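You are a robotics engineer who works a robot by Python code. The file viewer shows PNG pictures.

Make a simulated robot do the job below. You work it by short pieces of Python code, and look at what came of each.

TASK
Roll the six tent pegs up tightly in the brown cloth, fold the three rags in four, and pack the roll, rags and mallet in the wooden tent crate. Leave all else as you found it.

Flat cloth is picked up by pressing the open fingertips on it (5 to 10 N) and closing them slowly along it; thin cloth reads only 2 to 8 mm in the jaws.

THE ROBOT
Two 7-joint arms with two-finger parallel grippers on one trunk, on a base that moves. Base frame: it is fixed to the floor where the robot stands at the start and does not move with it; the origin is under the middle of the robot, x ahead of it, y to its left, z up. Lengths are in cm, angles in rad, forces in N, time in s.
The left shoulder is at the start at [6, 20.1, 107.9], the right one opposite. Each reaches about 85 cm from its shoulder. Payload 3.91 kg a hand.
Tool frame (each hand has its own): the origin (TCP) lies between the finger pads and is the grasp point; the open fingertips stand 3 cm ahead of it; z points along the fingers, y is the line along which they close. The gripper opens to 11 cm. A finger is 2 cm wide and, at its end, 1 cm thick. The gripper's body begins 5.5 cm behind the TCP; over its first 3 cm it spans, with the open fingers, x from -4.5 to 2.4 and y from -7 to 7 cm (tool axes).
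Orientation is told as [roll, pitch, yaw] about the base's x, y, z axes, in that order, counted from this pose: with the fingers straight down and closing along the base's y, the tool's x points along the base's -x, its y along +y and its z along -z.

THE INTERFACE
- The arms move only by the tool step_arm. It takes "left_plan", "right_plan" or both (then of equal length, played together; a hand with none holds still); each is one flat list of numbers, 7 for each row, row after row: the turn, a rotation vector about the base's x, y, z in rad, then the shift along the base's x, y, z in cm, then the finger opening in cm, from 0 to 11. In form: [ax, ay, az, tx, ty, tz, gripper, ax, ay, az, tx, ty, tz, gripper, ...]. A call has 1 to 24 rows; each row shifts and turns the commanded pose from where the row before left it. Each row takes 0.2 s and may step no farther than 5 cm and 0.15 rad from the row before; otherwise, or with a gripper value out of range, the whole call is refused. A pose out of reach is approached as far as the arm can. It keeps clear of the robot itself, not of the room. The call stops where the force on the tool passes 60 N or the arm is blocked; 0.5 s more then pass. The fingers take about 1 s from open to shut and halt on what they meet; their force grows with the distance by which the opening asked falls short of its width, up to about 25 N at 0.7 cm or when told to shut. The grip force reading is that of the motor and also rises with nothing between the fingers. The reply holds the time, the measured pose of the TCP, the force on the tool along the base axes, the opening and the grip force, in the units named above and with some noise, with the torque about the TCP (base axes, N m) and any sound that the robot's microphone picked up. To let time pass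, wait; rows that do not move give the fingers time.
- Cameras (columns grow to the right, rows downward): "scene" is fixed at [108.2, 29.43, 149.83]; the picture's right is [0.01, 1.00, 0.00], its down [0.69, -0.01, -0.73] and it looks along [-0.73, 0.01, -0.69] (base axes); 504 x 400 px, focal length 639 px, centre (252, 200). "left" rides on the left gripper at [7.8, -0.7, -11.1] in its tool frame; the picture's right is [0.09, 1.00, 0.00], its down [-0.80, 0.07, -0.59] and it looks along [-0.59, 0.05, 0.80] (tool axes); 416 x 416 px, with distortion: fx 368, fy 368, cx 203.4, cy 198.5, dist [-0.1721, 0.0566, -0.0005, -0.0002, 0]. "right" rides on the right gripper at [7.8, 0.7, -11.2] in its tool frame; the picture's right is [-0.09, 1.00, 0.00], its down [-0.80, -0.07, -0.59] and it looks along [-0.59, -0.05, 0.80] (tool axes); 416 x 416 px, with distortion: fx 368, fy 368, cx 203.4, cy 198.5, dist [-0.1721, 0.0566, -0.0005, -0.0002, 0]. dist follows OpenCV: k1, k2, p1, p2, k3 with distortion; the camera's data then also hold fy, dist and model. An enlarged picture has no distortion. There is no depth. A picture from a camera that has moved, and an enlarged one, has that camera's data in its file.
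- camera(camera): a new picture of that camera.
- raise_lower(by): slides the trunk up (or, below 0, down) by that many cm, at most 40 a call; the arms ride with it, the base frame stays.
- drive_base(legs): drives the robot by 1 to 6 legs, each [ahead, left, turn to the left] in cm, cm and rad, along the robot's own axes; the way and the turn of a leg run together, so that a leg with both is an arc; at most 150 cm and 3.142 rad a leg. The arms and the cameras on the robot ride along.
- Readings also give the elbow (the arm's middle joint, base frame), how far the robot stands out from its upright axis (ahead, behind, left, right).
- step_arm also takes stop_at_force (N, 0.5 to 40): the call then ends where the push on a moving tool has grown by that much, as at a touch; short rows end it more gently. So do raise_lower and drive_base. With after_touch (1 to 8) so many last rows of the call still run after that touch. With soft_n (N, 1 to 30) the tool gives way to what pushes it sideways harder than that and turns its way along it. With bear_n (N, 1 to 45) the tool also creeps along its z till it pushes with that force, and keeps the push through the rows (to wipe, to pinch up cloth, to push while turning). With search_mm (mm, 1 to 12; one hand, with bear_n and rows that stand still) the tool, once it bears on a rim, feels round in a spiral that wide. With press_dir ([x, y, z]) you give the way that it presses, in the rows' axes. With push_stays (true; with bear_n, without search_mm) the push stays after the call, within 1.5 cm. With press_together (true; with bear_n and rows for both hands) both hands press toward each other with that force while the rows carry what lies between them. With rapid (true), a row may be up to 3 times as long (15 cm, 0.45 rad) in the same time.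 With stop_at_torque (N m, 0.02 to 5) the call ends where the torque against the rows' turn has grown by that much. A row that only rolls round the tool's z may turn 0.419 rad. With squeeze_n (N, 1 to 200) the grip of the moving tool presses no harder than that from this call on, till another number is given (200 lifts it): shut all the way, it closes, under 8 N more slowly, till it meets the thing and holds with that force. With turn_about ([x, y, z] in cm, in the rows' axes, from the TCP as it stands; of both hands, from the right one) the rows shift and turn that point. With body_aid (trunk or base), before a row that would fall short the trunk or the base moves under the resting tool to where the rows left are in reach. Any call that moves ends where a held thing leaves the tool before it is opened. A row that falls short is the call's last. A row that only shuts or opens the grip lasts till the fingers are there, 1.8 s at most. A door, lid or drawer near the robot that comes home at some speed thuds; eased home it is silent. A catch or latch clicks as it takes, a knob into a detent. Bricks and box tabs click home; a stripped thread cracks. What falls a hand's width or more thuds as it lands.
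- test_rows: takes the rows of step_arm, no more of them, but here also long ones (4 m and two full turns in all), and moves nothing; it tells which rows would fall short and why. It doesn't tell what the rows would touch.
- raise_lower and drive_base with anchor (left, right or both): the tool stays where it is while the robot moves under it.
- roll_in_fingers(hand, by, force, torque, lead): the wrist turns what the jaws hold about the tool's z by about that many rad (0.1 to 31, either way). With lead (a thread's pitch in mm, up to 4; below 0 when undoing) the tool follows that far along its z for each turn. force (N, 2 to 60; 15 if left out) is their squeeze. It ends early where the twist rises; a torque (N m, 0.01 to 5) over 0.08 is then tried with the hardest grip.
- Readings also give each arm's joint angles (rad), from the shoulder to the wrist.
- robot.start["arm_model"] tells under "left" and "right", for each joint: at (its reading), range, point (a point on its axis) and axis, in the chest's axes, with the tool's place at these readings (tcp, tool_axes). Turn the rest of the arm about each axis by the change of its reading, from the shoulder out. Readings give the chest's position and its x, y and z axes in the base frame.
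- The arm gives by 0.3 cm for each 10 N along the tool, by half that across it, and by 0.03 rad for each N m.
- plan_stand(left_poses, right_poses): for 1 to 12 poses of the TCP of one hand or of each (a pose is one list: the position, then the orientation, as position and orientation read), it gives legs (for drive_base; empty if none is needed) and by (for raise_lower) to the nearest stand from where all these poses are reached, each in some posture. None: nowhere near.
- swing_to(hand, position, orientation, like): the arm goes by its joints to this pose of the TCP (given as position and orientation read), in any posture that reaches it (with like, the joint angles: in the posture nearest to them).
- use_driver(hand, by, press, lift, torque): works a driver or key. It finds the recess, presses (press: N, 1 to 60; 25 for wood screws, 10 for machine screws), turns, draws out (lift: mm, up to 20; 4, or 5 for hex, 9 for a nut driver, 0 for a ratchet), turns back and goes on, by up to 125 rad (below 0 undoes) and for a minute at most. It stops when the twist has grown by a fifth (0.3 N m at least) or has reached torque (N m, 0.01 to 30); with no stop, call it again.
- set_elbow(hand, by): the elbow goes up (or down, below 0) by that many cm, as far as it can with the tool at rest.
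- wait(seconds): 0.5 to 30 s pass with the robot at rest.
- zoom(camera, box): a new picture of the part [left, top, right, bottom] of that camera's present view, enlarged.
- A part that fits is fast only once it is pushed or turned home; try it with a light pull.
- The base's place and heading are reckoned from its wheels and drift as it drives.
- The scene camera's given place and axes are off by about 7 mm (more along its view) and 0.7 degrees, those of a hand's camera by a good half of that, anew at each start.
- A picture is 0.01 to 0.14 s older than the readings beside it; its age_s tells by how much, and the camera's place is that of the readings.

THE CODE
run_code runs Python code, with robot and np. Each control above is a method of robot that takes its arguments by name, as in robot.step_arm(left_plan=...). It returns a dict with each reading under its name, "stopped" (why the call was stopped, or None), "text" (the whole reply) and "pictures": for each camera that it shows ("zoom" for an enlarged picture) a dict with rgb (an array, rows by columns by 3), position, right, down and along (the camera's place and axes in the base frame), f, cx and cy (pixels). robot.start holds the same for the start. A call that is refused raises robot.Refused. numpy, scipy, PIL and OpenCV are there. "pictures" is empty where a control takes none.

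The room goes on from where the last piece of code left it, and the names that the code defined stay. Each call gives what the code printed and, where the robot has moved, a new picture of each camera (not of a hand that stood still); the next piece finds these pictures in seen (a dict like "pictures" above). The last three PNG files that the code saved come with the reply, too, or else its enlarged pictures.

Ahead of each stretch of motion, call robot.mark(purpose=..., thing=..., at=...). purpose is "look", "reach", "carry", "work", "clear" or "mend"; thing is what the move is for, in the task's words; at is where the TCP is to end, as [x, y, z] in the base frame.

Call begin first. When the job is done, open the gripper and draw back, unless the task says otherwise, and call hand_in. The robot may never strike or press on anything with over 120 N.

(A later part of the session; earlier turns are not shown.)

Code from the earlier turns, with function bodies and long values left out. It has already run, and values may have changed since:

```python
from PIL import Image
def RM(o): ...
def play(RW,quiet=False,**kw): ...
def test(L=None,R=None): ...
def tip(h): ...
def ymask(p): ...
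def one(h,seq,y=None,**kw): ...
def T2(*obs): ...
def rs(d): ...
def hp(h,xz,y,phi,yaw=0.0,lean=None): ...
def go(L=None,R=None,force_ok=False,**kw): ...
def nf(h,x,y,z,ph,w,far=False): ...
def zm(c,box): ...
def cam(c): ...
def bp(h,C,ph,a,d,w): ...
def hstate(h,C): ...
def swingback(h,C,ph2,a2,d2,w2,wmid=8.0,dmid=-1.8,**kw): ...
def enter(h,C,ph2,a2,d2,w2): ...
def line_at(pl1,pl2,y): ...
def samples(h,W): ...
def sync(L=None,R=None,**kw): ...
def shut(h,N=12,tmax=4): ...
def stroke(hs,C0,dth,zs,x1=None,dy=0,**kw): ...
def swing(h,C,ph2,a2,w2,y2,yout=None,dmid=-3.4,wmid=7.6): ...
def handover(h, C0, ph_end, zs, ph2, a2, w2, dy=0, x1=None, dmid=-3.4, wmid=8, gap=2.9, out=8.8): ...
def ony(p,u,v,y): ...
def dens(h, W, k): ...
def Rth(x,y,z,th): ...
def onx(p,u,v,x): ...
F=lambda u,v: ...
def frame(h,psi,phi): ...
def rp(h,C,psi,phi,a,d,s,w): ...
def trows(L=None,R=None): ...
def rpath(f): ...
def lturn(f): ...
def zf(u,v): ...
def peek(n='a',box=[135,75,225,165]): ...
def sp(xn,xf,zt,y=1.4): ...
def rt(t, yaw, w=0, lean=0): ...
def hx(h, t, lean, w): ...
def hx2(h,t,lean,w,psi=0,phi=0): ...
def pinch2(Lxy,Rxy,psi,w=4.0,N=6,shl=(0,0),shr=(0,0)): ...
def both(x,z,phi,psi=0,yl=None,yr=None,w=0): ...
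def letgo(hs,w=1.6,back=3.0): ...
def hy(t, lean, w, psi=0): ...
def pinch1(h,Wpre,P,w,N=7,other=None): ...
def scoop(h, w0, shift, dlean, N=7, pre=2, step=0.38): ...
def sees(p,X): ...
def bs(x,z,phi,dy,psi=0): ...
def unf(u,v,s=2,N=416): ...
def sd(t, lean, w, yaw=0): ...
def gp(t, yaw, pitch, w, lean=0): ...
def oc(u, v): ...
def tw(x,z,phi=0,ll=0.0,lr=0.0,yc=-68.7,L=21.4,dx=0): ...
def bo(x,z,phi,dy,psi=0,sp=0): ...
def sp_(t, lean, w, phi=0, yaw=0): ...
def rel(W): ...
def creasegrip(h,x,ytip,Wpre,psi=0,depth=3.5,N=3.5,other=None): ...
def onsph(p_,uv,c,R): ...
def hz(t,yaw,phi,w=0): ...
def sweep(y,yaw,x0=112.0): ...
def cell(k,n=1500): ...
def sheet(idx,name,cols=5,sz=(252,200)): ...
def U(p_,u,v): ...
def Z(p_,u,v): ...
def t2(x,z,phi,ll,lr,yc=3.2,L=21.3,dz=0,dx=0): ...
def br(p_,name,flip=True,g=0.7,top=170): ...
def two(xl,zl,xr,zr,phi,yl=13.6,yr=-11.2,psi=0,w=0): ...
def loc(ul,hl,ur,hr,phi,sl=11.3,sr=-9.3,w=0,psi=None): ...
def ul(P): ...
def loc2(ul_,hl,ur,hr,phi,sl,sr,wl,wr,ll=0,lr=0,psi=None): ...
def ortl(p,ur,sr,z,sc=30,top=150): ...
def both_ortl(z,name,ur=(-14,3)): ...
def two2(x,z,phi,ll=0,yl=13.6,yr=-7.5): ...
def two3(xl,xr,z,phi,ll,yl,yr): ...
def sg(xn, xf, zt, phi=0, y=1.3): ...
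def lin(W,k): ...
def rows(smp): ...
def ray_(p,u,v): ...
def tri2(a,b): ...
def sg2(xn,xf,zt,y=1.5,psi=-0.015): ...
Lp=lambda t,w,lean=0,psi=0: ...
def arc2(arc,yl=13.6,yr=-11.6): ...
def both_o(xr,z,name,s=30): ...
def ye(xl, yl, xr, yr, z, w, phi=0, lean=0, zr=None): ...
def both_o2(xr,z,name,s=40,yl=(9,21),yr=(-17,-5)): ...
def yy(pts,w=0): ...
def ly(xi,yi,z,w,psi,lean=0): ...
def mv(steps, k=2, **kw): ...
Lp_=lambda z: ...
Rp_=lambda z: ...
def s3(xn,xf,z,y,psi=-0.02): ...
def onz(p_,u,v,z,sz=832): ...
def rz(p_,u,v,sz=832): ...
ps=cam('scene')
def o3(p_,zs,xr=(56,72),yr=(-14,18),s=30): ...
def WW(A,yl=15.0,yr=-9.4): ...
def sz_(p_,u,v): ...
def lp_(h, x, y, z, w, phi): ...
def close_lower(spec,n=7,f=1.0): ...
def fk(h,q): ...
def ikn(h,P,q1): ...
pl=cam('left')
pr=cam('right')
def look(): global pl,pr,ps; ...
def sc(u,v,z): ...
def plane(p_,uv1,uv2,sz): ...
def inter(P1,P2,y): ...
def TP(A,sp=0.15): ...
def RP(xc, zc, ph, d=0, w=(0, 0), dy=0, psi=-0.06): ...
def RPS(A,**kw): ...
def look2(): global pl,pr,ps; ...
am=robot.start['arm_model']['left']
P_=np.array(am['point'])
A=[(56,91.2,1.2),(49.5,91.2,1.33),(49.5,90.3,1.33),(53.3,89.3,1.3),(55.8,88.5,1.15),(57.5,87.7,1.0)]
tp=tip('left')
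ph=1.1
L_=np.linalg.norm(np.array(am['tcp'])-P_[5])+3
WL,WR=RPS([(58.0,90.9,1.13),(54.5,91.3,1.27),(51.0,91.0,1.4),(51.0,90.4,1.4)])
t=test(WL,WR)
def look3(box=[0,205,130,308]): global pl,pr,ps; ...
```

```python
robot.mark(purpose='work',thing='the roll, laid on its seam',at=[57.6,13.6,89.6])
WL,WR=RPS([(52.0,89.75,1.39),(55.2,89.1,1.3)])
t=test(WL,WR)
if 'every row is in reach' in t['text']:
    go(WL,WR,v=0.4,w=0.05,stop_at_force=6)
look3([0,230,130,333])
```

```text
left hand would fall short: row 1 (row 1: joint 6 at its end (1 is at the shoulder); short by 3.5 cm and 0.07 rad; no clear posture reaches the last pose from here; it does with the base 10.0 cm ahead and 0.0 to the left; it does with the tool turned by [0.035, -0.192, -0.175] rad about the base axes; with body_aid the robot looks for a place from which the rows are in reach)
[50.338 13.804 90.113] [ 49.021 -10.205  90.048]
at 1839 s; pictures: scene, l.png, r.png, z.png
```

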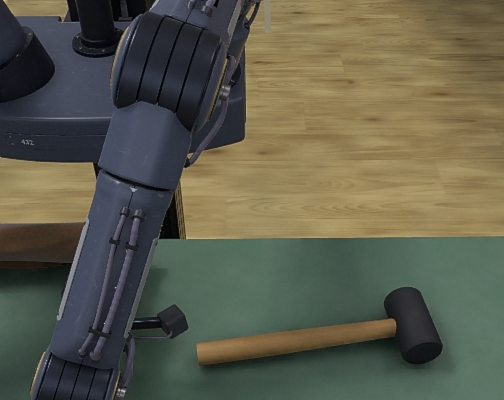

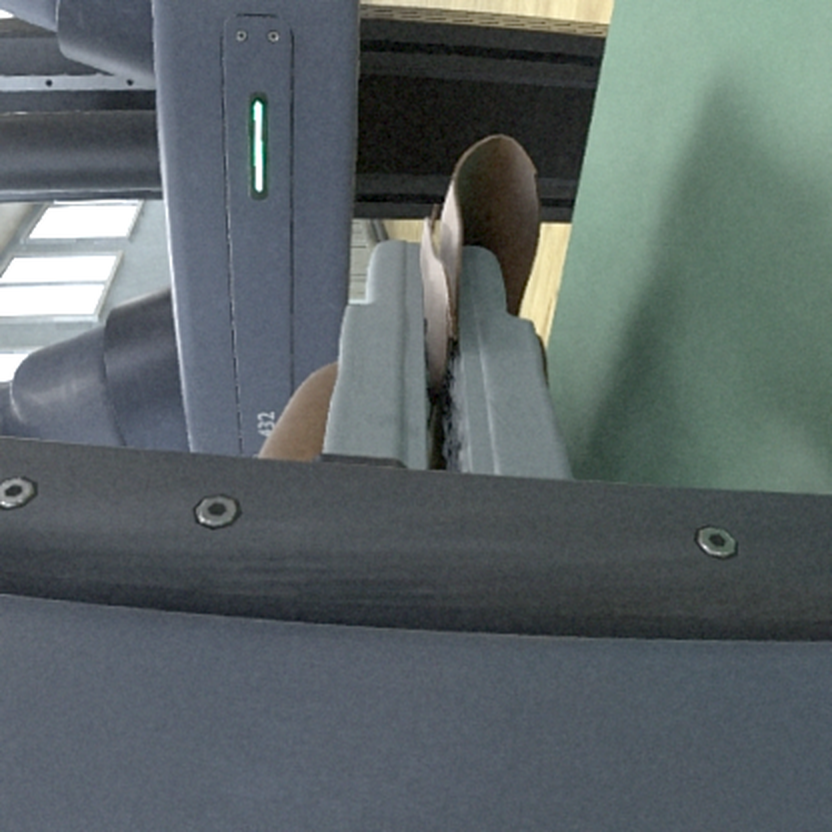

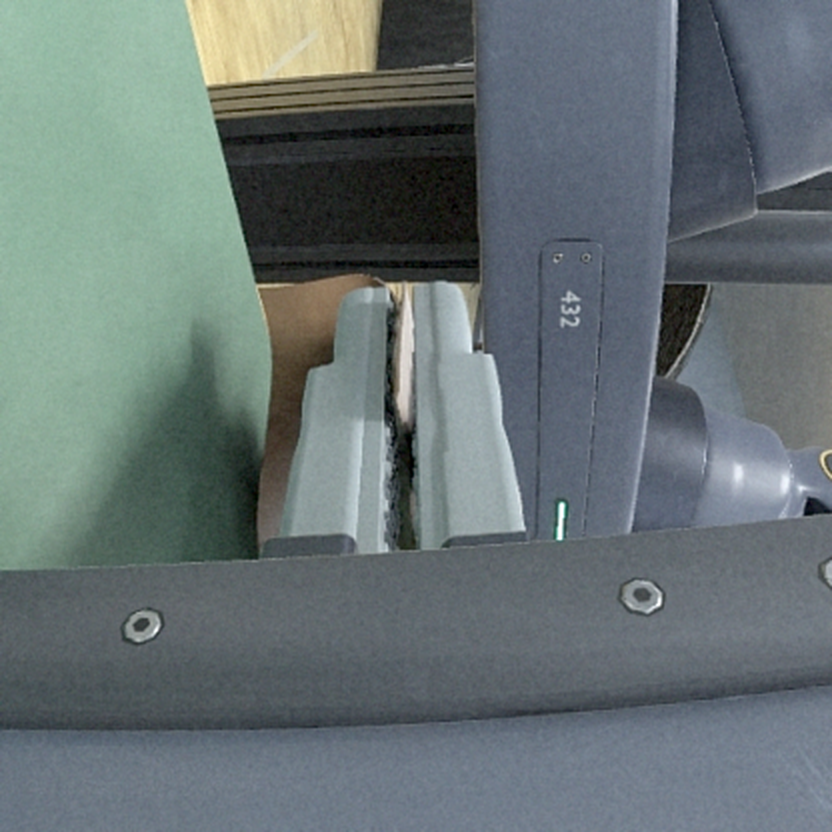

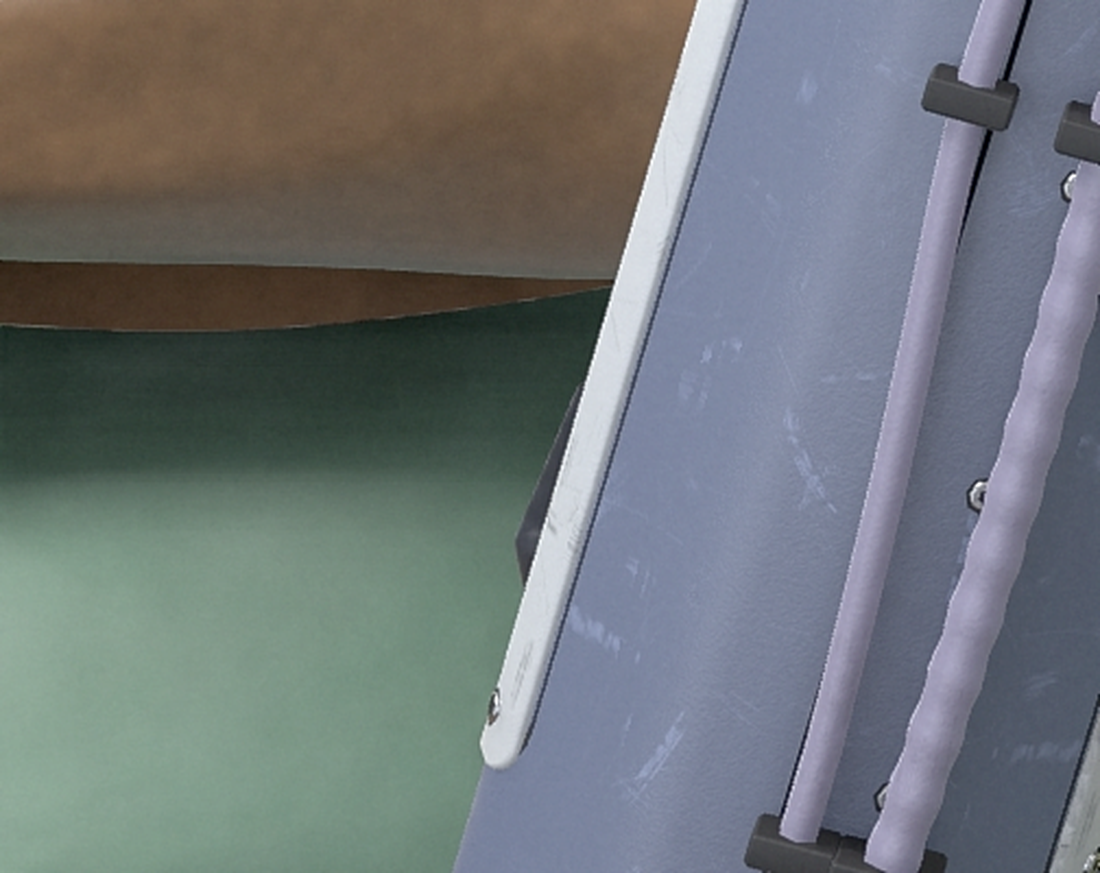

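```python
for A in ([(51.5,89.75,1.39),(54.0,89.2,1.31)],[(51.4,89.75,1.39),(53.6,89.2,1.3)],[(51.3,89.75,1.38),(53.3,89.25,1.29)]):
    WL,WR=RPS(A)
    t=test(WL,WR)
    if 'every row is in reach' in t['text']:
        print(A);go(WL,WR,v=0.35,w=0.05,stop_at_force=6);break
look3([0,220,130,323])
```

```text
left hand would fall short: row 1 (row 1: joint 6 at its end (1 is at the shoulder); short by 1.4 cm and 0.035 rad; no clear posture reaches the last pose from here; it does with the base 10.0 cm ahead and 0.0 to the left; it does with the tool turned by [0.035, -0.192, -0.175] rad about the base axes; with body_aid the robot looks for a place from which the rows are in reach)
every row is in reach
[(51.4, 89.75, 1.39), (53.6, 89.2, 1.3)]
left p [55.95, 13.51, 89.67] o [-1.302, 0.002, -1.634] F [-2.2, 0.7, -1.9] w 0.43 gf 24.8
right p [54.49, -10.41, 89.76] o [1.299, 0.003, 1.51] F [0.3, -0.3, -0.9] w 0.38 gf 25.2
  > left joints allow a turn about the tool's z of: [1.92, -4.363]
  > right joints allow a turn about the tool's z of: [1.745, -4.363]
  > stops so far: 2, the hardest at 65 N
[53.064 13.694 88.873] [ 51.605 -10.237  88.955]
at 1842 s; pictures: scene, right, left, l.png, r.png, z.png
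```

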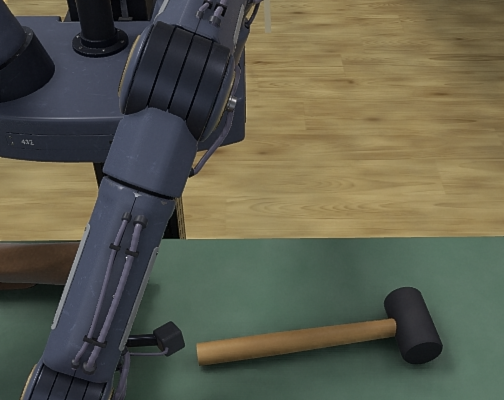

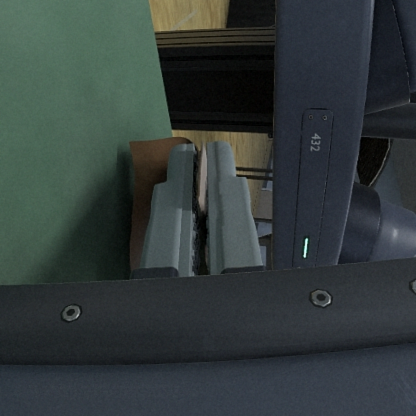

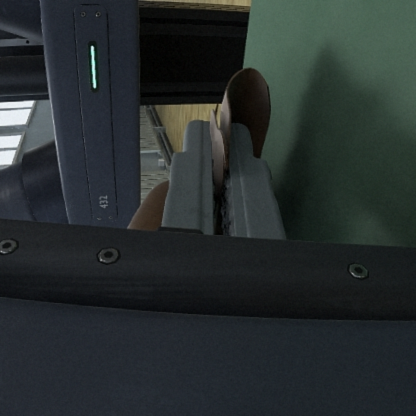

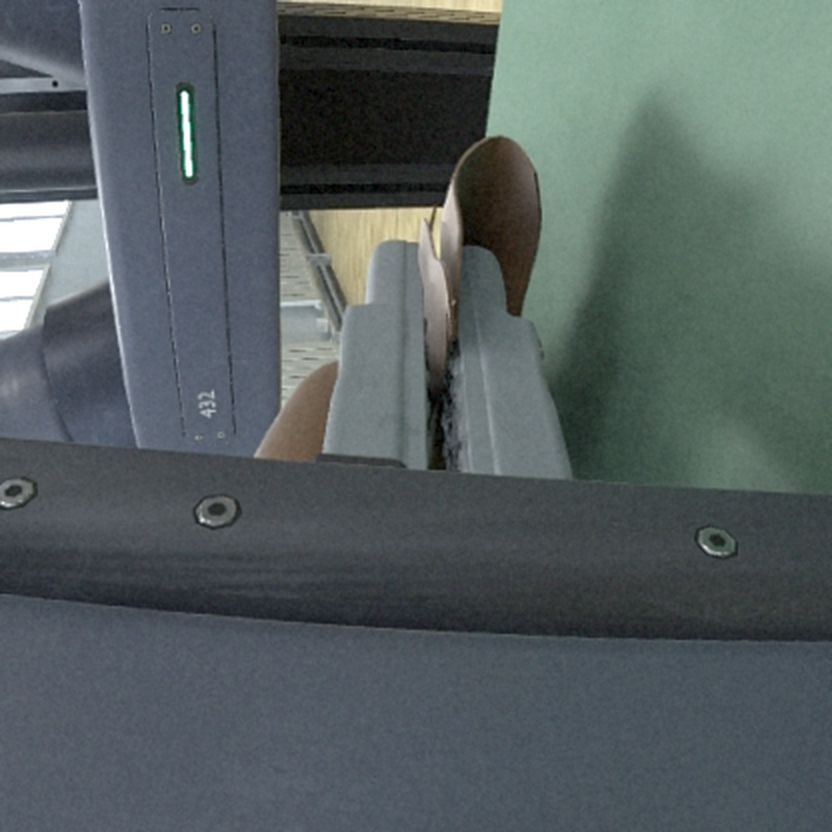

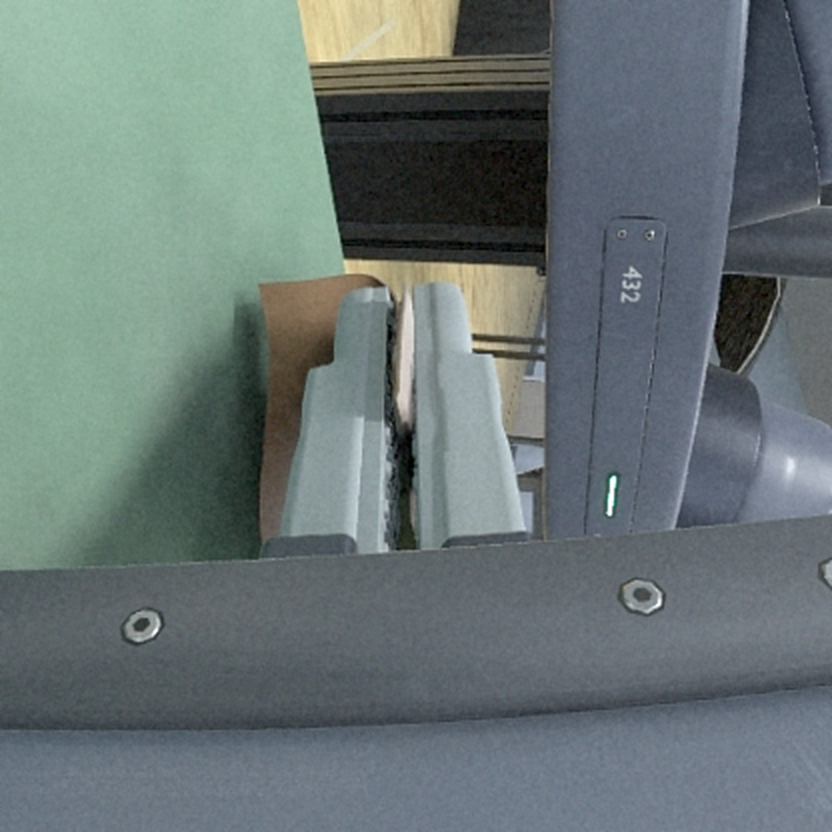

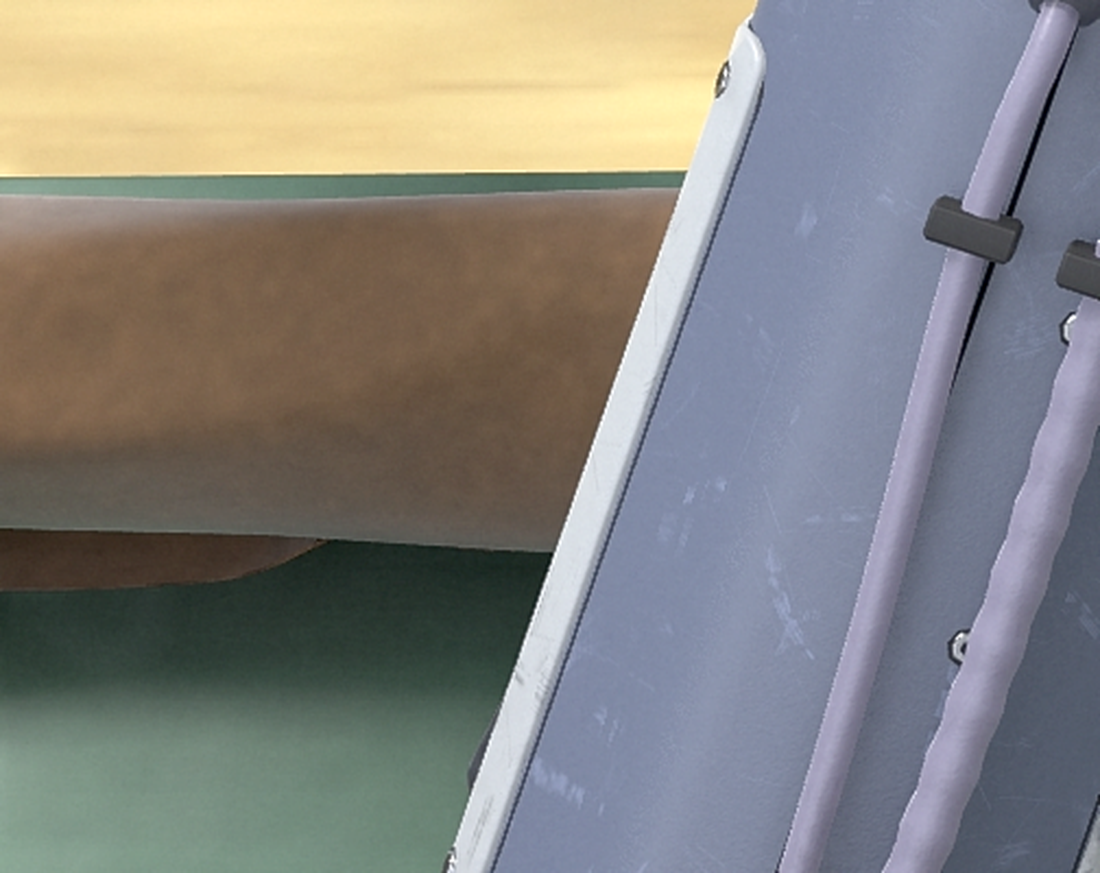

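```python
for uv in [(0,590),(220,580),(0,528),(0,195),(540,551)]:
    print(uv,[sc(*uv,z_).tolist() for z_ in (85.15,86,87,88,91.5)])
for uv in [(259,283),(268,350),(260,490),(261,555)]:
    print('R',uv,[onz(pr,*uv,z_).tolist() for z_ in (85.15,85.6,86,87)])
b=zm('right',[90,130,210,290]);br(b,'r2',flip=False,top=110)
```

```text
(0, 590) [[54.36, -2.23, 85.15], [55.06, -1.82, 86.0], [55.89, -1.33, 87.0], [56.71, -0.85, 88.0], [59.6, 0.85, 91.5]]
(220, 580) [[54.23, 1.13, 85.15], [54.93, 1.49, 86.0], [55.76, 1.93, 87.0], [56.58, 2.36, 88.0], [59.47, 3.88, 91.5]]
(0, 528) [[53.12, -2.56, 85.15], [53.84, -2.14, 86.0], [54.68, -1.65, 87.0], [55.52, -1.16, 88.0], [58.47, 0.55, 91.5]]
(0, 195) [[45.94, -4.48, 85.15], [46.75, -4.04, 86.0], [47.7, -3.52, 87.0], [48.66, -3.0, 88.0], [51.99, -1.18, 91.5]]
(540, 551) [[53.74, 5.97, 85.15], [54.45, 6.27, 86.0], [55.28, 6.63, 87.0], [56.12, 6.99, 88.0], [59.03, 8.25, 91.5]]
R (259, 283) [[50.81, -10.56, 85.15], [51.54, -11.02, 85.6], [52.19, -11.44, 86.0], [53.8, -12.48, 87.0]]
R (268, 350) [[51.22, -8.86, 85.15], [51.93, -9.42, 85.6], [52.55, -9.92, 86.0], [54.12, -11.16, 87.0]]
R (260, 490) [[53.38, -6.05, 85.15], [53.97, -6.77, 85.6], [54.49, -7.4, 86.0], [55.8, -8.99, 87.0]]
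R (261, 555) [[54.26, -4.51, 85.15], [54.8, -5.31, 85.6], [55.28, -6.02, 86.0], [56.48, -7.79, 87.0]]
at 1843 s; pictures: r2.png
```

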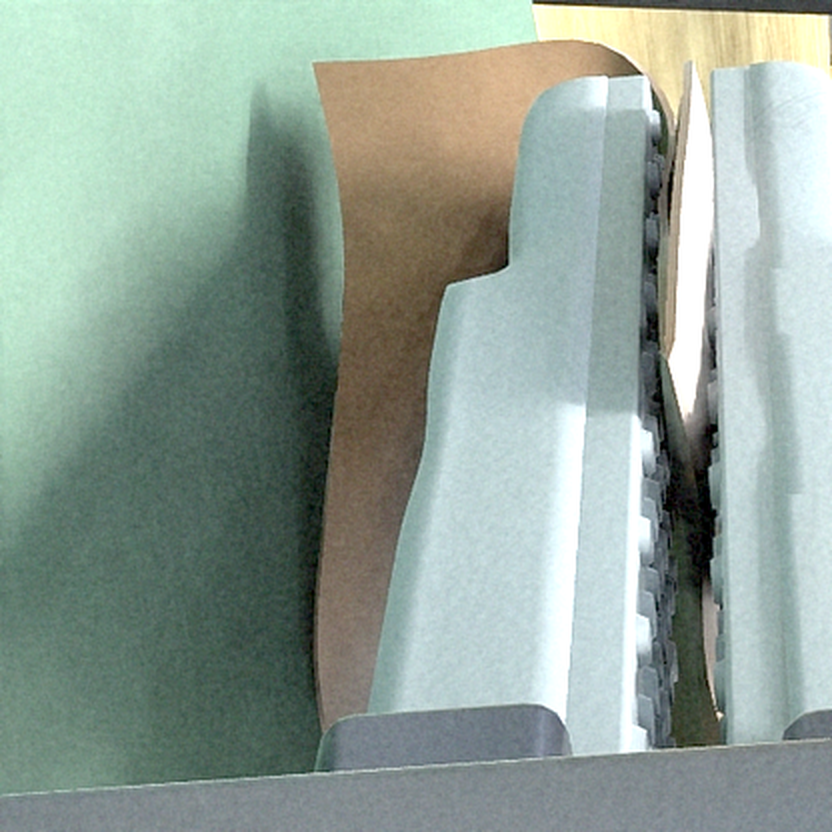

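```python
for A in ([(55.8,88.6,1.23)],[(55.6,88.6,1.21)],[(55.5,88.6,1.18)]):
    WL,WR=RPS(A)
    t=test(WL,WR)
    if 'every row is in reach' in t['text']:
        print(A);go(WL,WR,v=0.35,w=0.05,stop_at_force=6);break
look3([0,230,130,333])
```

```text
every row is in reach
[(55.8, 88.6, 1.23)]
left p [58.14, 13.54, 89.14] o [-1.232, 0.003, -1.632] F [-2.2, 0.7, -1.8] w 0.43 gf 25.2
right p [56.71, -10.41, 89.15] o [1.234, -0.002, 1.511] F [0.3, -0.6, -0.5] w 0.38 gf 24.9
  > left joints allow a turn about the tool's z of: [1.92, -4.363]
  > right joints allow a turn about the tool's z of: [1.571, -4.363]
  > stops so far: 2, the hardest at 65 N
[55.316 13.716 88.143] [ 53.884 -10.239  88.159]
at 1845 s; pictures: scene, right, left, l.png, r.png, z.png
```

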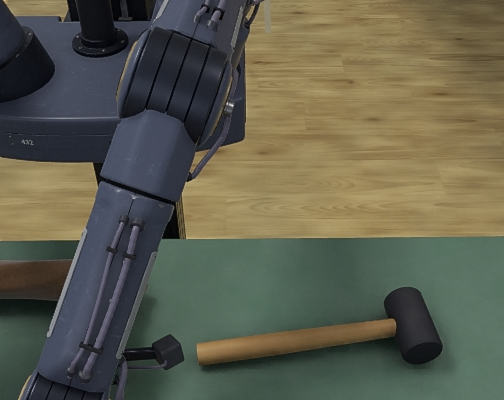

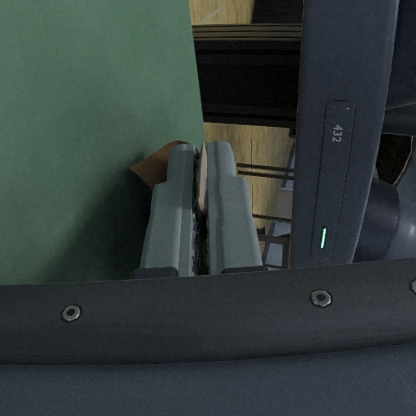

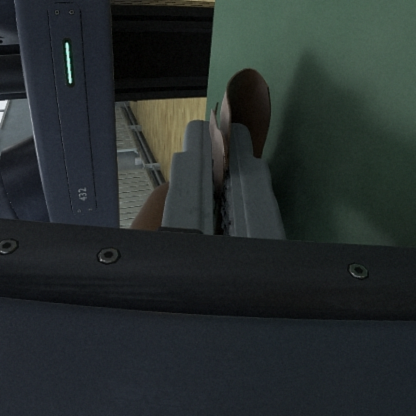

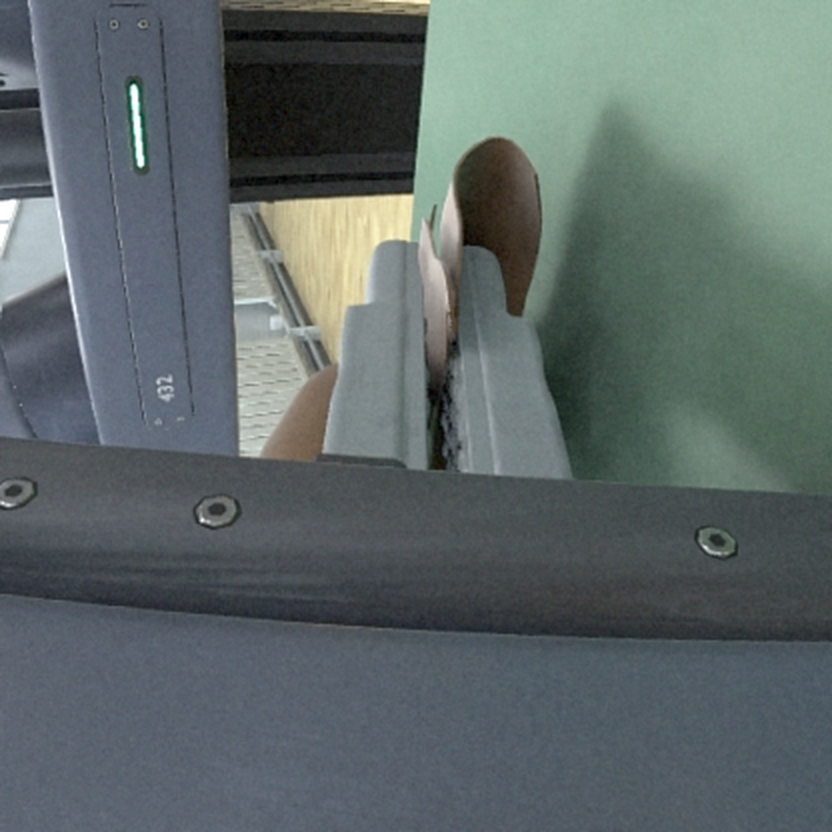

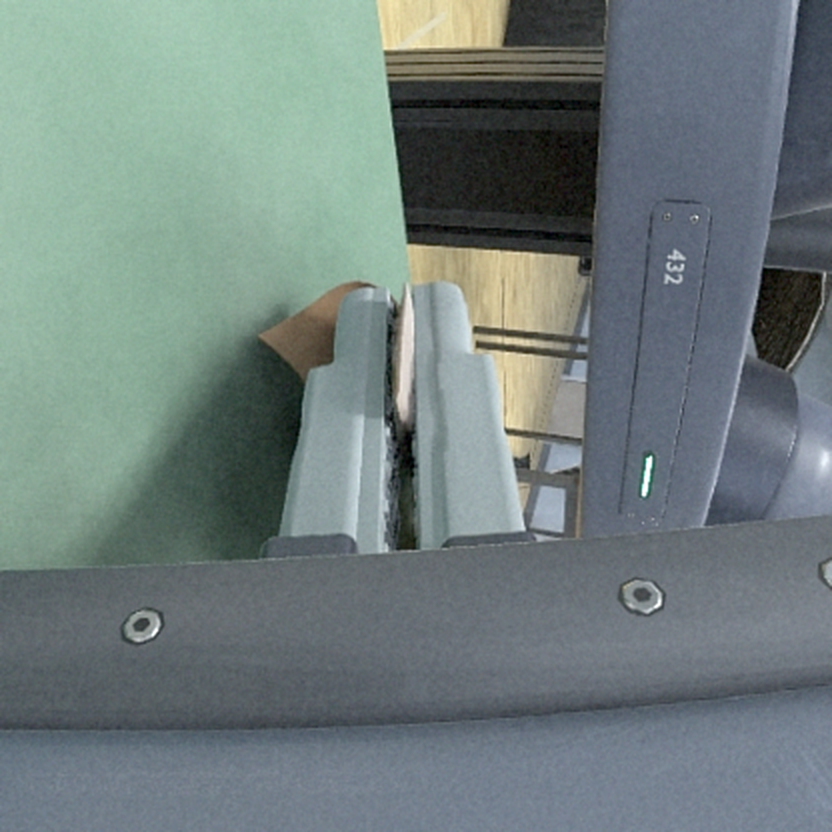

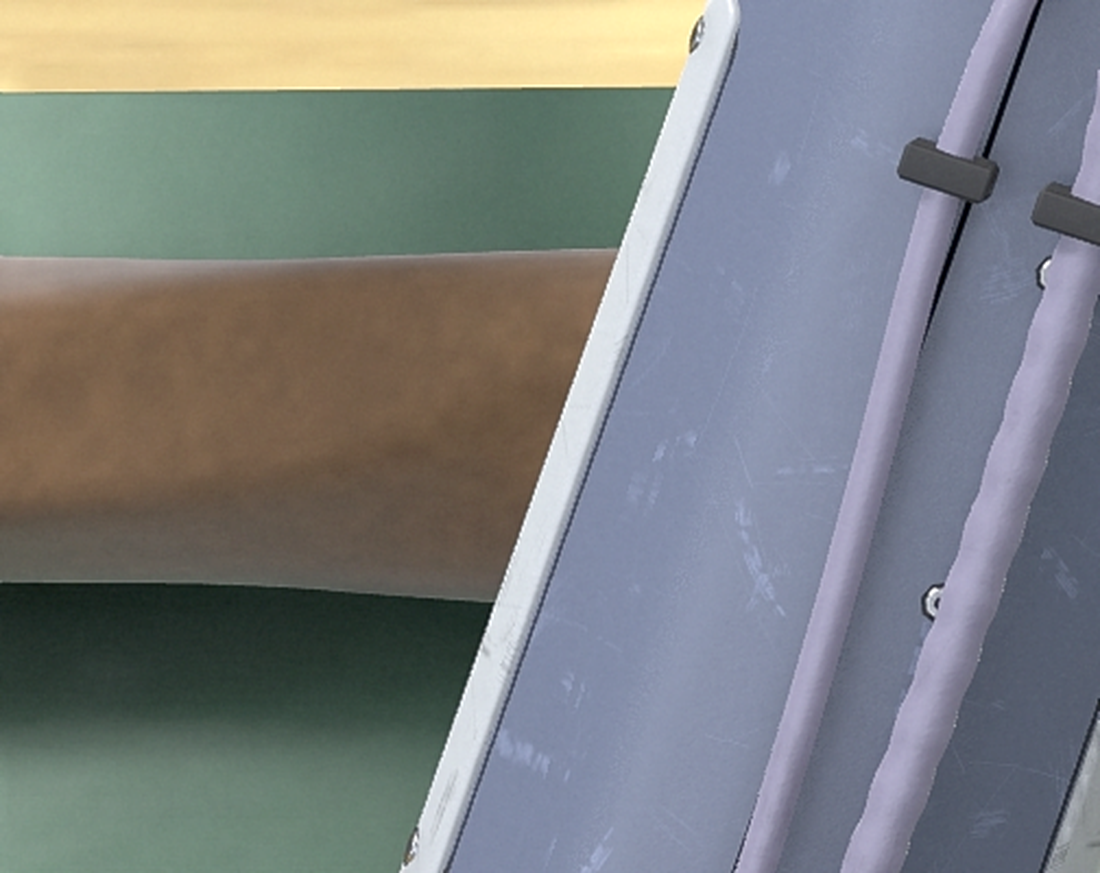

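```python
robot.mark(purpose='work',thing='the roll, laid on its seam',at=[60.3,13.6,88.2])
for A in ([(57.2,87.9,1.15),(58.0,87.45,1.1)],[(57.0,87.9,1.12),(57.8,87.45,1.05)]):
    WL,WR=RPS(A)
    t=test(WL,WR)
    if 'every row is in reach' in t['text']:
        print(A);go(WL,WR,v=0.35,w=0.05,stop_at_force=6);break
look3([0,240,130,343])
```

```text
every row is in reach
[(57.2, 87.9, 1.15), (58.0, 87.45, 1.1)]
left p [60.21, 13.69, 88.25] o [-1.1, -0.005, -1.63] F [-2.1, 0.9, -1.2] w 0.43 gf 24.6
right p [58.79, -10.37, 88.18] o [1.101, 0.002, 1.511] F [0.3, -0.6, 0.6] w 0.35 gf 24.5
  > left joints allow a turn about the tool's z of: [1.92, -4.538]
  > right joints allow a turn about the tool's z of: [1.745, -4.363]
  > stops so far: 2, the hardest at 65 N
[57.541 13.841 86.889] [ 56.12  -10.213  86.822]
at 1847 s; pictures: scene, right, left, l.png, r.png, z.png
```

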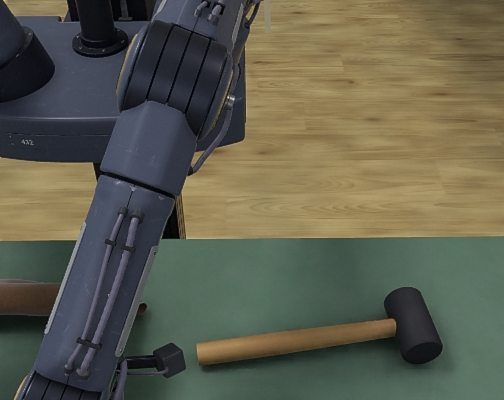

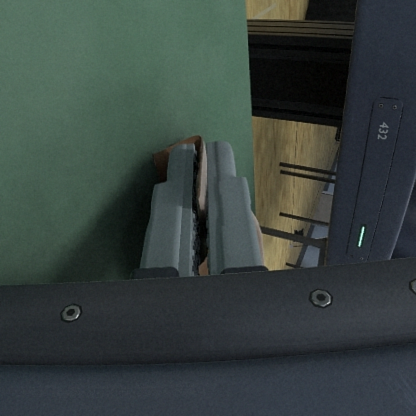

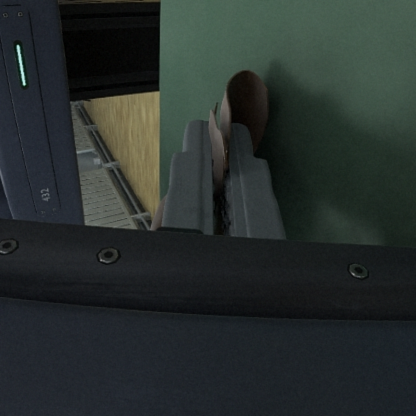

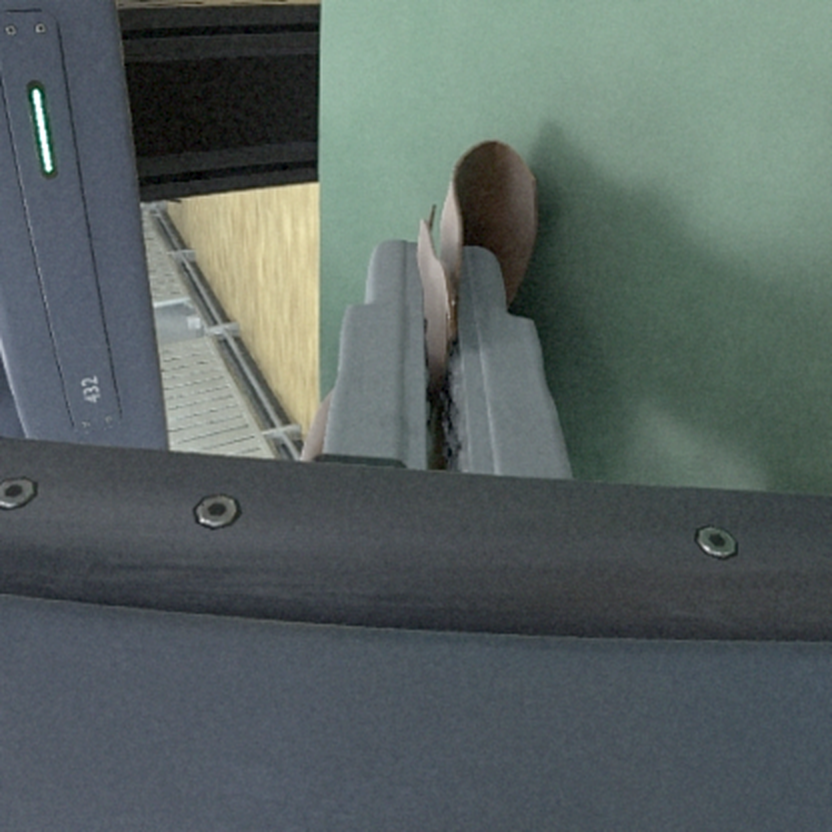

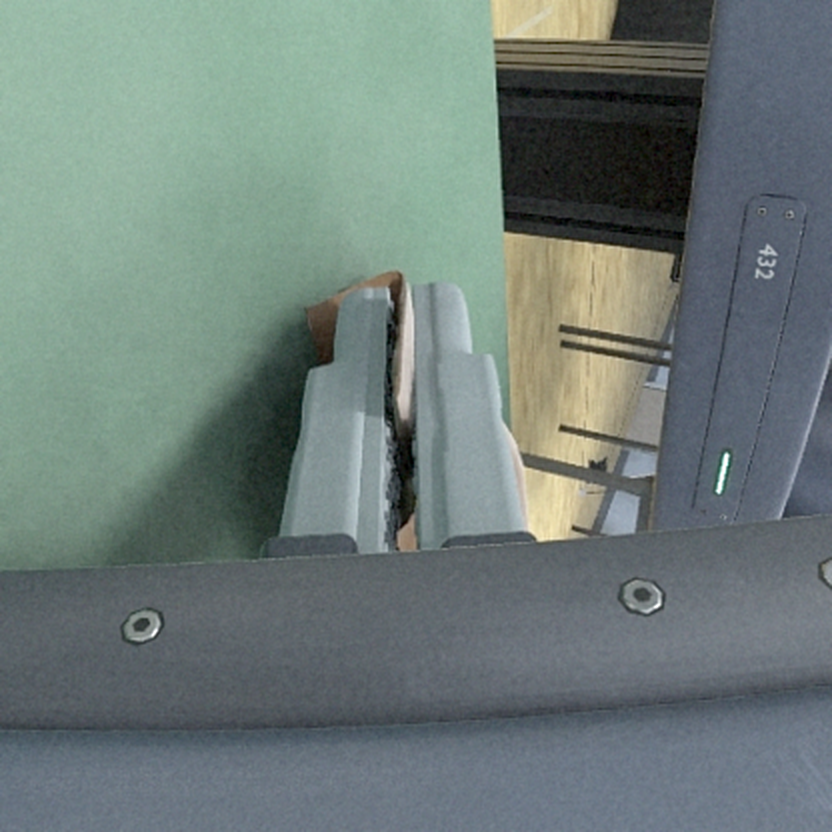

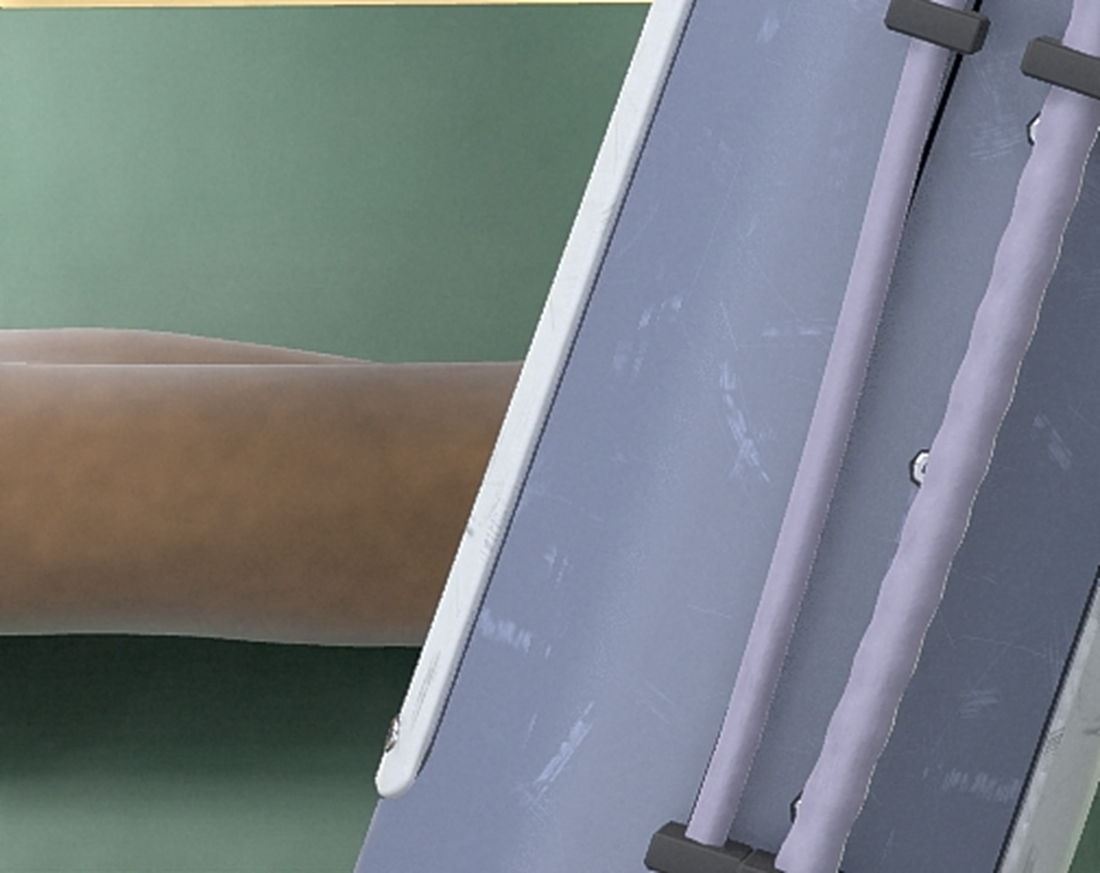

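```python
robot.mark(purpose='clear',thing='the roll',at=[62.5,13.6,91.5])
n_=np.array([-np.cos(1.1),0,np.sin(1.1)])
RW={h:[[0,0,0,*(n_*0.45),1.2],[0,0,0,*(n_*0.45),2.0],[0,0,0,*(n_*0.3),2.6],[0,0,0,0,0,0,2.6]] for h in ['left','right']}
play(RW,squeeze_n=200,quiet=True)
WL,WR=RPS([(59.6,89.9,1.0),(60.2,92.5,0.7),(58.0,95.0,0.25),(57.0,95.0,0.0)],w=(3.2,3.2))
WL[2:]=[(p_[0],p_[1],7.0) for p_ in WL[2:]];WR[2:]=[(p_[0],p_[1],7.0) for p_ in WR[2:]]
t=test(WL,WR)
if 'every row is in reach' in t['text']:
    go(WL[:1],WR[:1],v=0.6,w=0.04,quiet=True)
    robot.mark(purpose='reach',thing='the roll, both ends',at=[57.7,13.7,96.7])
    go(WL[1:],WR[1:],v=1.5,w=0.1)
look3([0,240,170,375])
both_o((48,68),86.0,'o',s=32)
```

```text
every row is in reach
left p [57.72, 13.63, 96.76] o [-0.002, 0.004, -1.627] F [0.2, 0.9, 0.1] w 7.08 gf 0.1
right p [56.23, -10.21, 96.75] o [0.0, 0.0, 1.51] F [0.8, -0.1, -0.4] w 6.84 gf 0.1
  > left joints allow a turn about the tool's z of: [2.618, -2.618]
  > right joints allow a turn about the tool's z of: [2.269, -4.363]
  > stops so far: 2, the hardest at 65 N
[57.715 13.642 93.76 ] [ 56.23 -10.21  93.75]
at 1853 s; pictures: scene, right, left, r.png, z.png, o.png
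```

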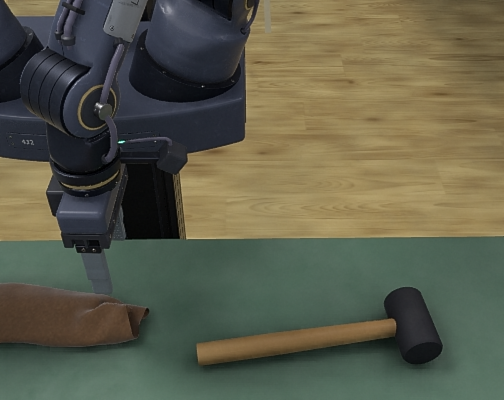

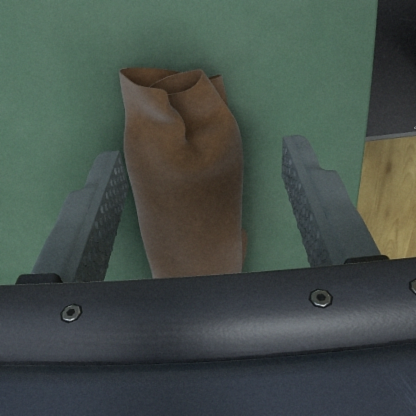

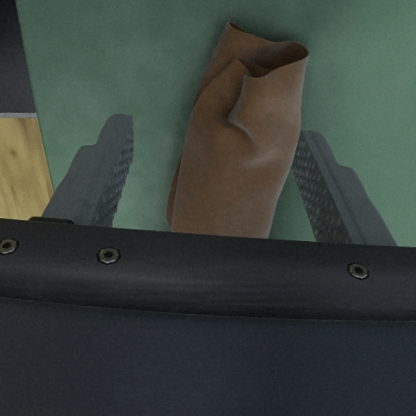

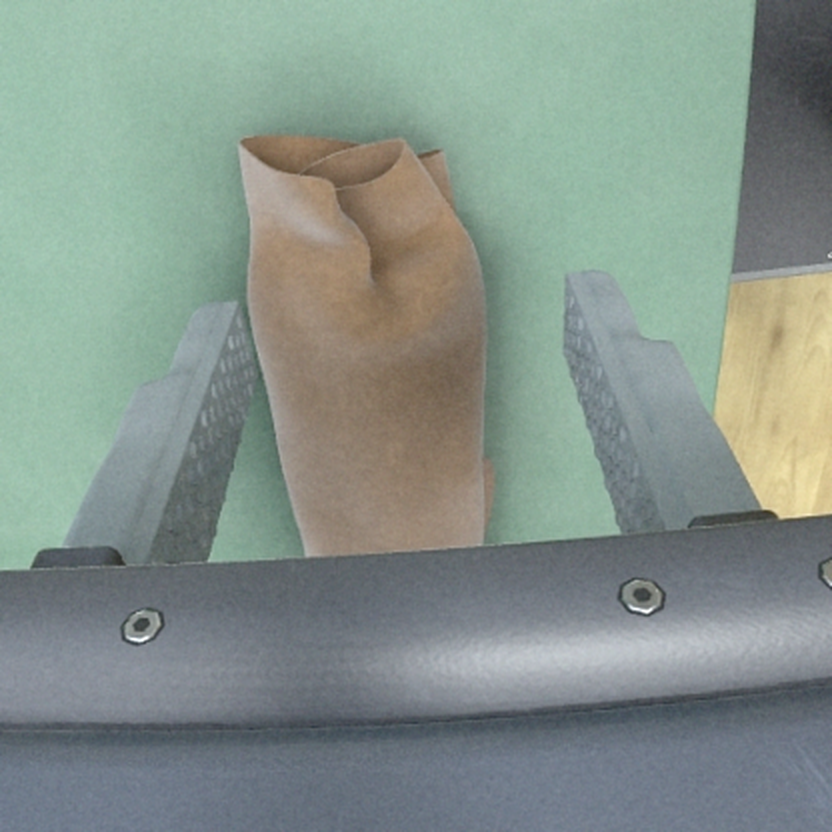

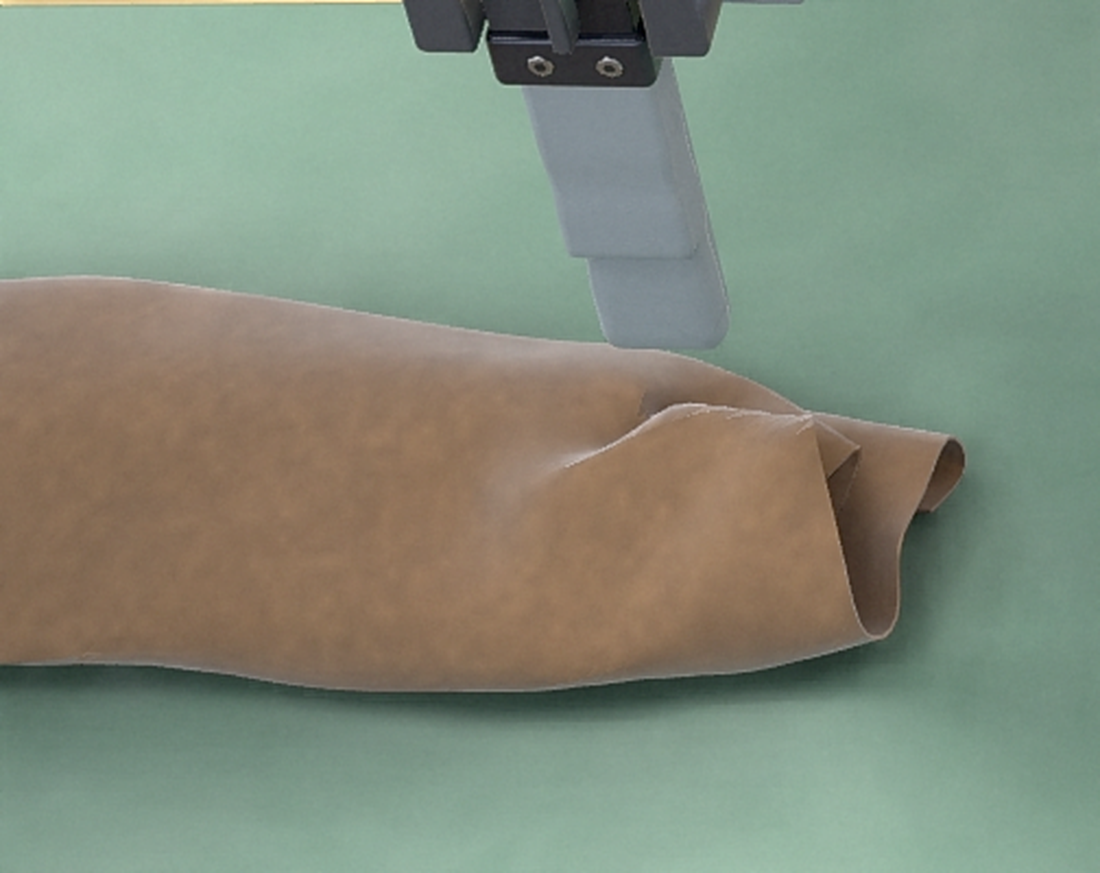

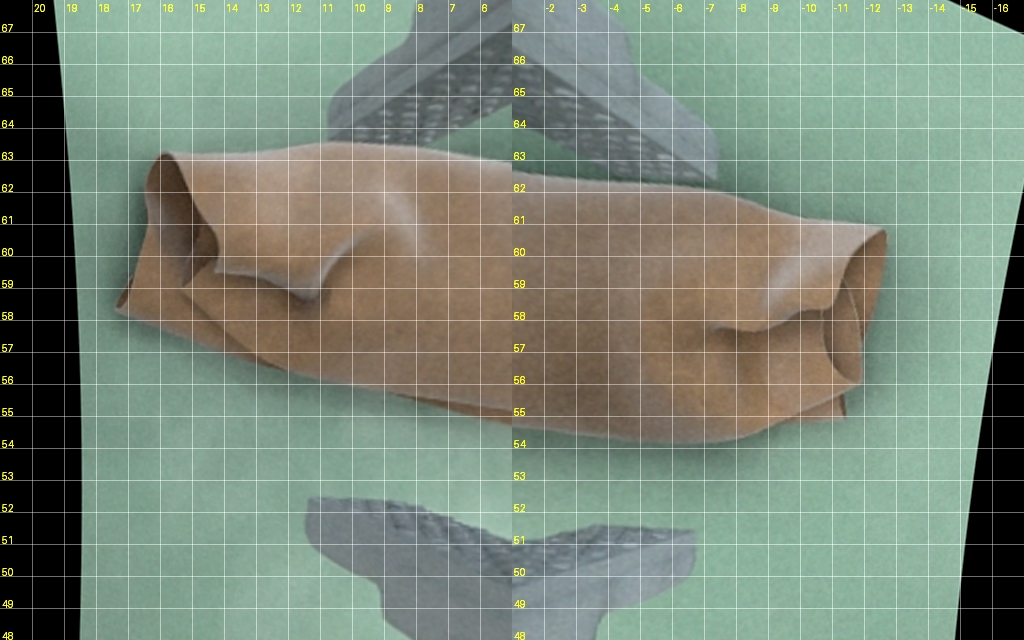

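```python
for uv in [(0,280),(100,277),(400,325),(600,347),(0,663),(130,662),(400,690),(600,683)]:
    print(uv,[sc(*uv,z_).tolist() for z_ in (85.15,86,87,88,89)])
a=zm('left',[150,10,330,240]);br(a,'l2',flip=False,top=120);b=zm('right',[95,55,275,285]);br(b,'r2',flip=False,top=140)
c=zm('scene',[90,285,160,350]);br(c,'z2',flip=False,top=140)
```

```text
(0, 280) [[53.29, -2.52, 85.15], [54.0, -2.1, 86.0], [54.84, -1.61, 87.0], [55.68, -1.12, 88.0], [56.52, -0.63, 89.0]]
(100, 277) [[53.25, -0.5, 85.15], [53.96, -0.11, 86.0], [54.8, 0.35, 87.0], [55.64, 0.81, 88.0], [56.48, 1.27, 89.0]]
(400, 325) [[54.62, 5.88, 85.15], [55.31, 6.19, 86.0], [56.13, 6.55, 87.0], [56.96, 6.91, 88.0], [57.78, 7.27, 89.0]]
(600, 347) [[55.26, 10.02, 85.15], [55.95, 10.27, 86.0], [56.76, 10.57, 87.0], [57.57, 10.87, 88.0], [58.38, 11.16, 89.0]]
(0, 663) [[62.61, -0.02, 85.15], [63.21, 0.36, 86.0], [63.91, 0.81, 87.0], [64.6, 1.26, 88.0], [65.3, 1.72, 89.0]]
(130, 662) [[62.64, 2.41, 85.15], [63.23, 2.76, 86.0], [63.93, 3.18, 87.0], [64.63, 3.59, 88.0], [65.32, 4.01, 89.0]]
(400, 690) [[63.36, 7.6, 85.15], [63.94, 7.89, 86.0], [64.63, 8.22, 87.0], [65.31, 8.56, 88.0], [66.0, 8.89, 89.0]]
(600, 683) [[63.27, 11.31, 85.15], [63.86, 11.55, 86.0], [64.55, 11.83, 87.0], [65.23, 12.11, 88.0], [65.92, 12.39, 89.0]]
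at 1853 s; pictures: l2.png, r2.png, z2.png
```

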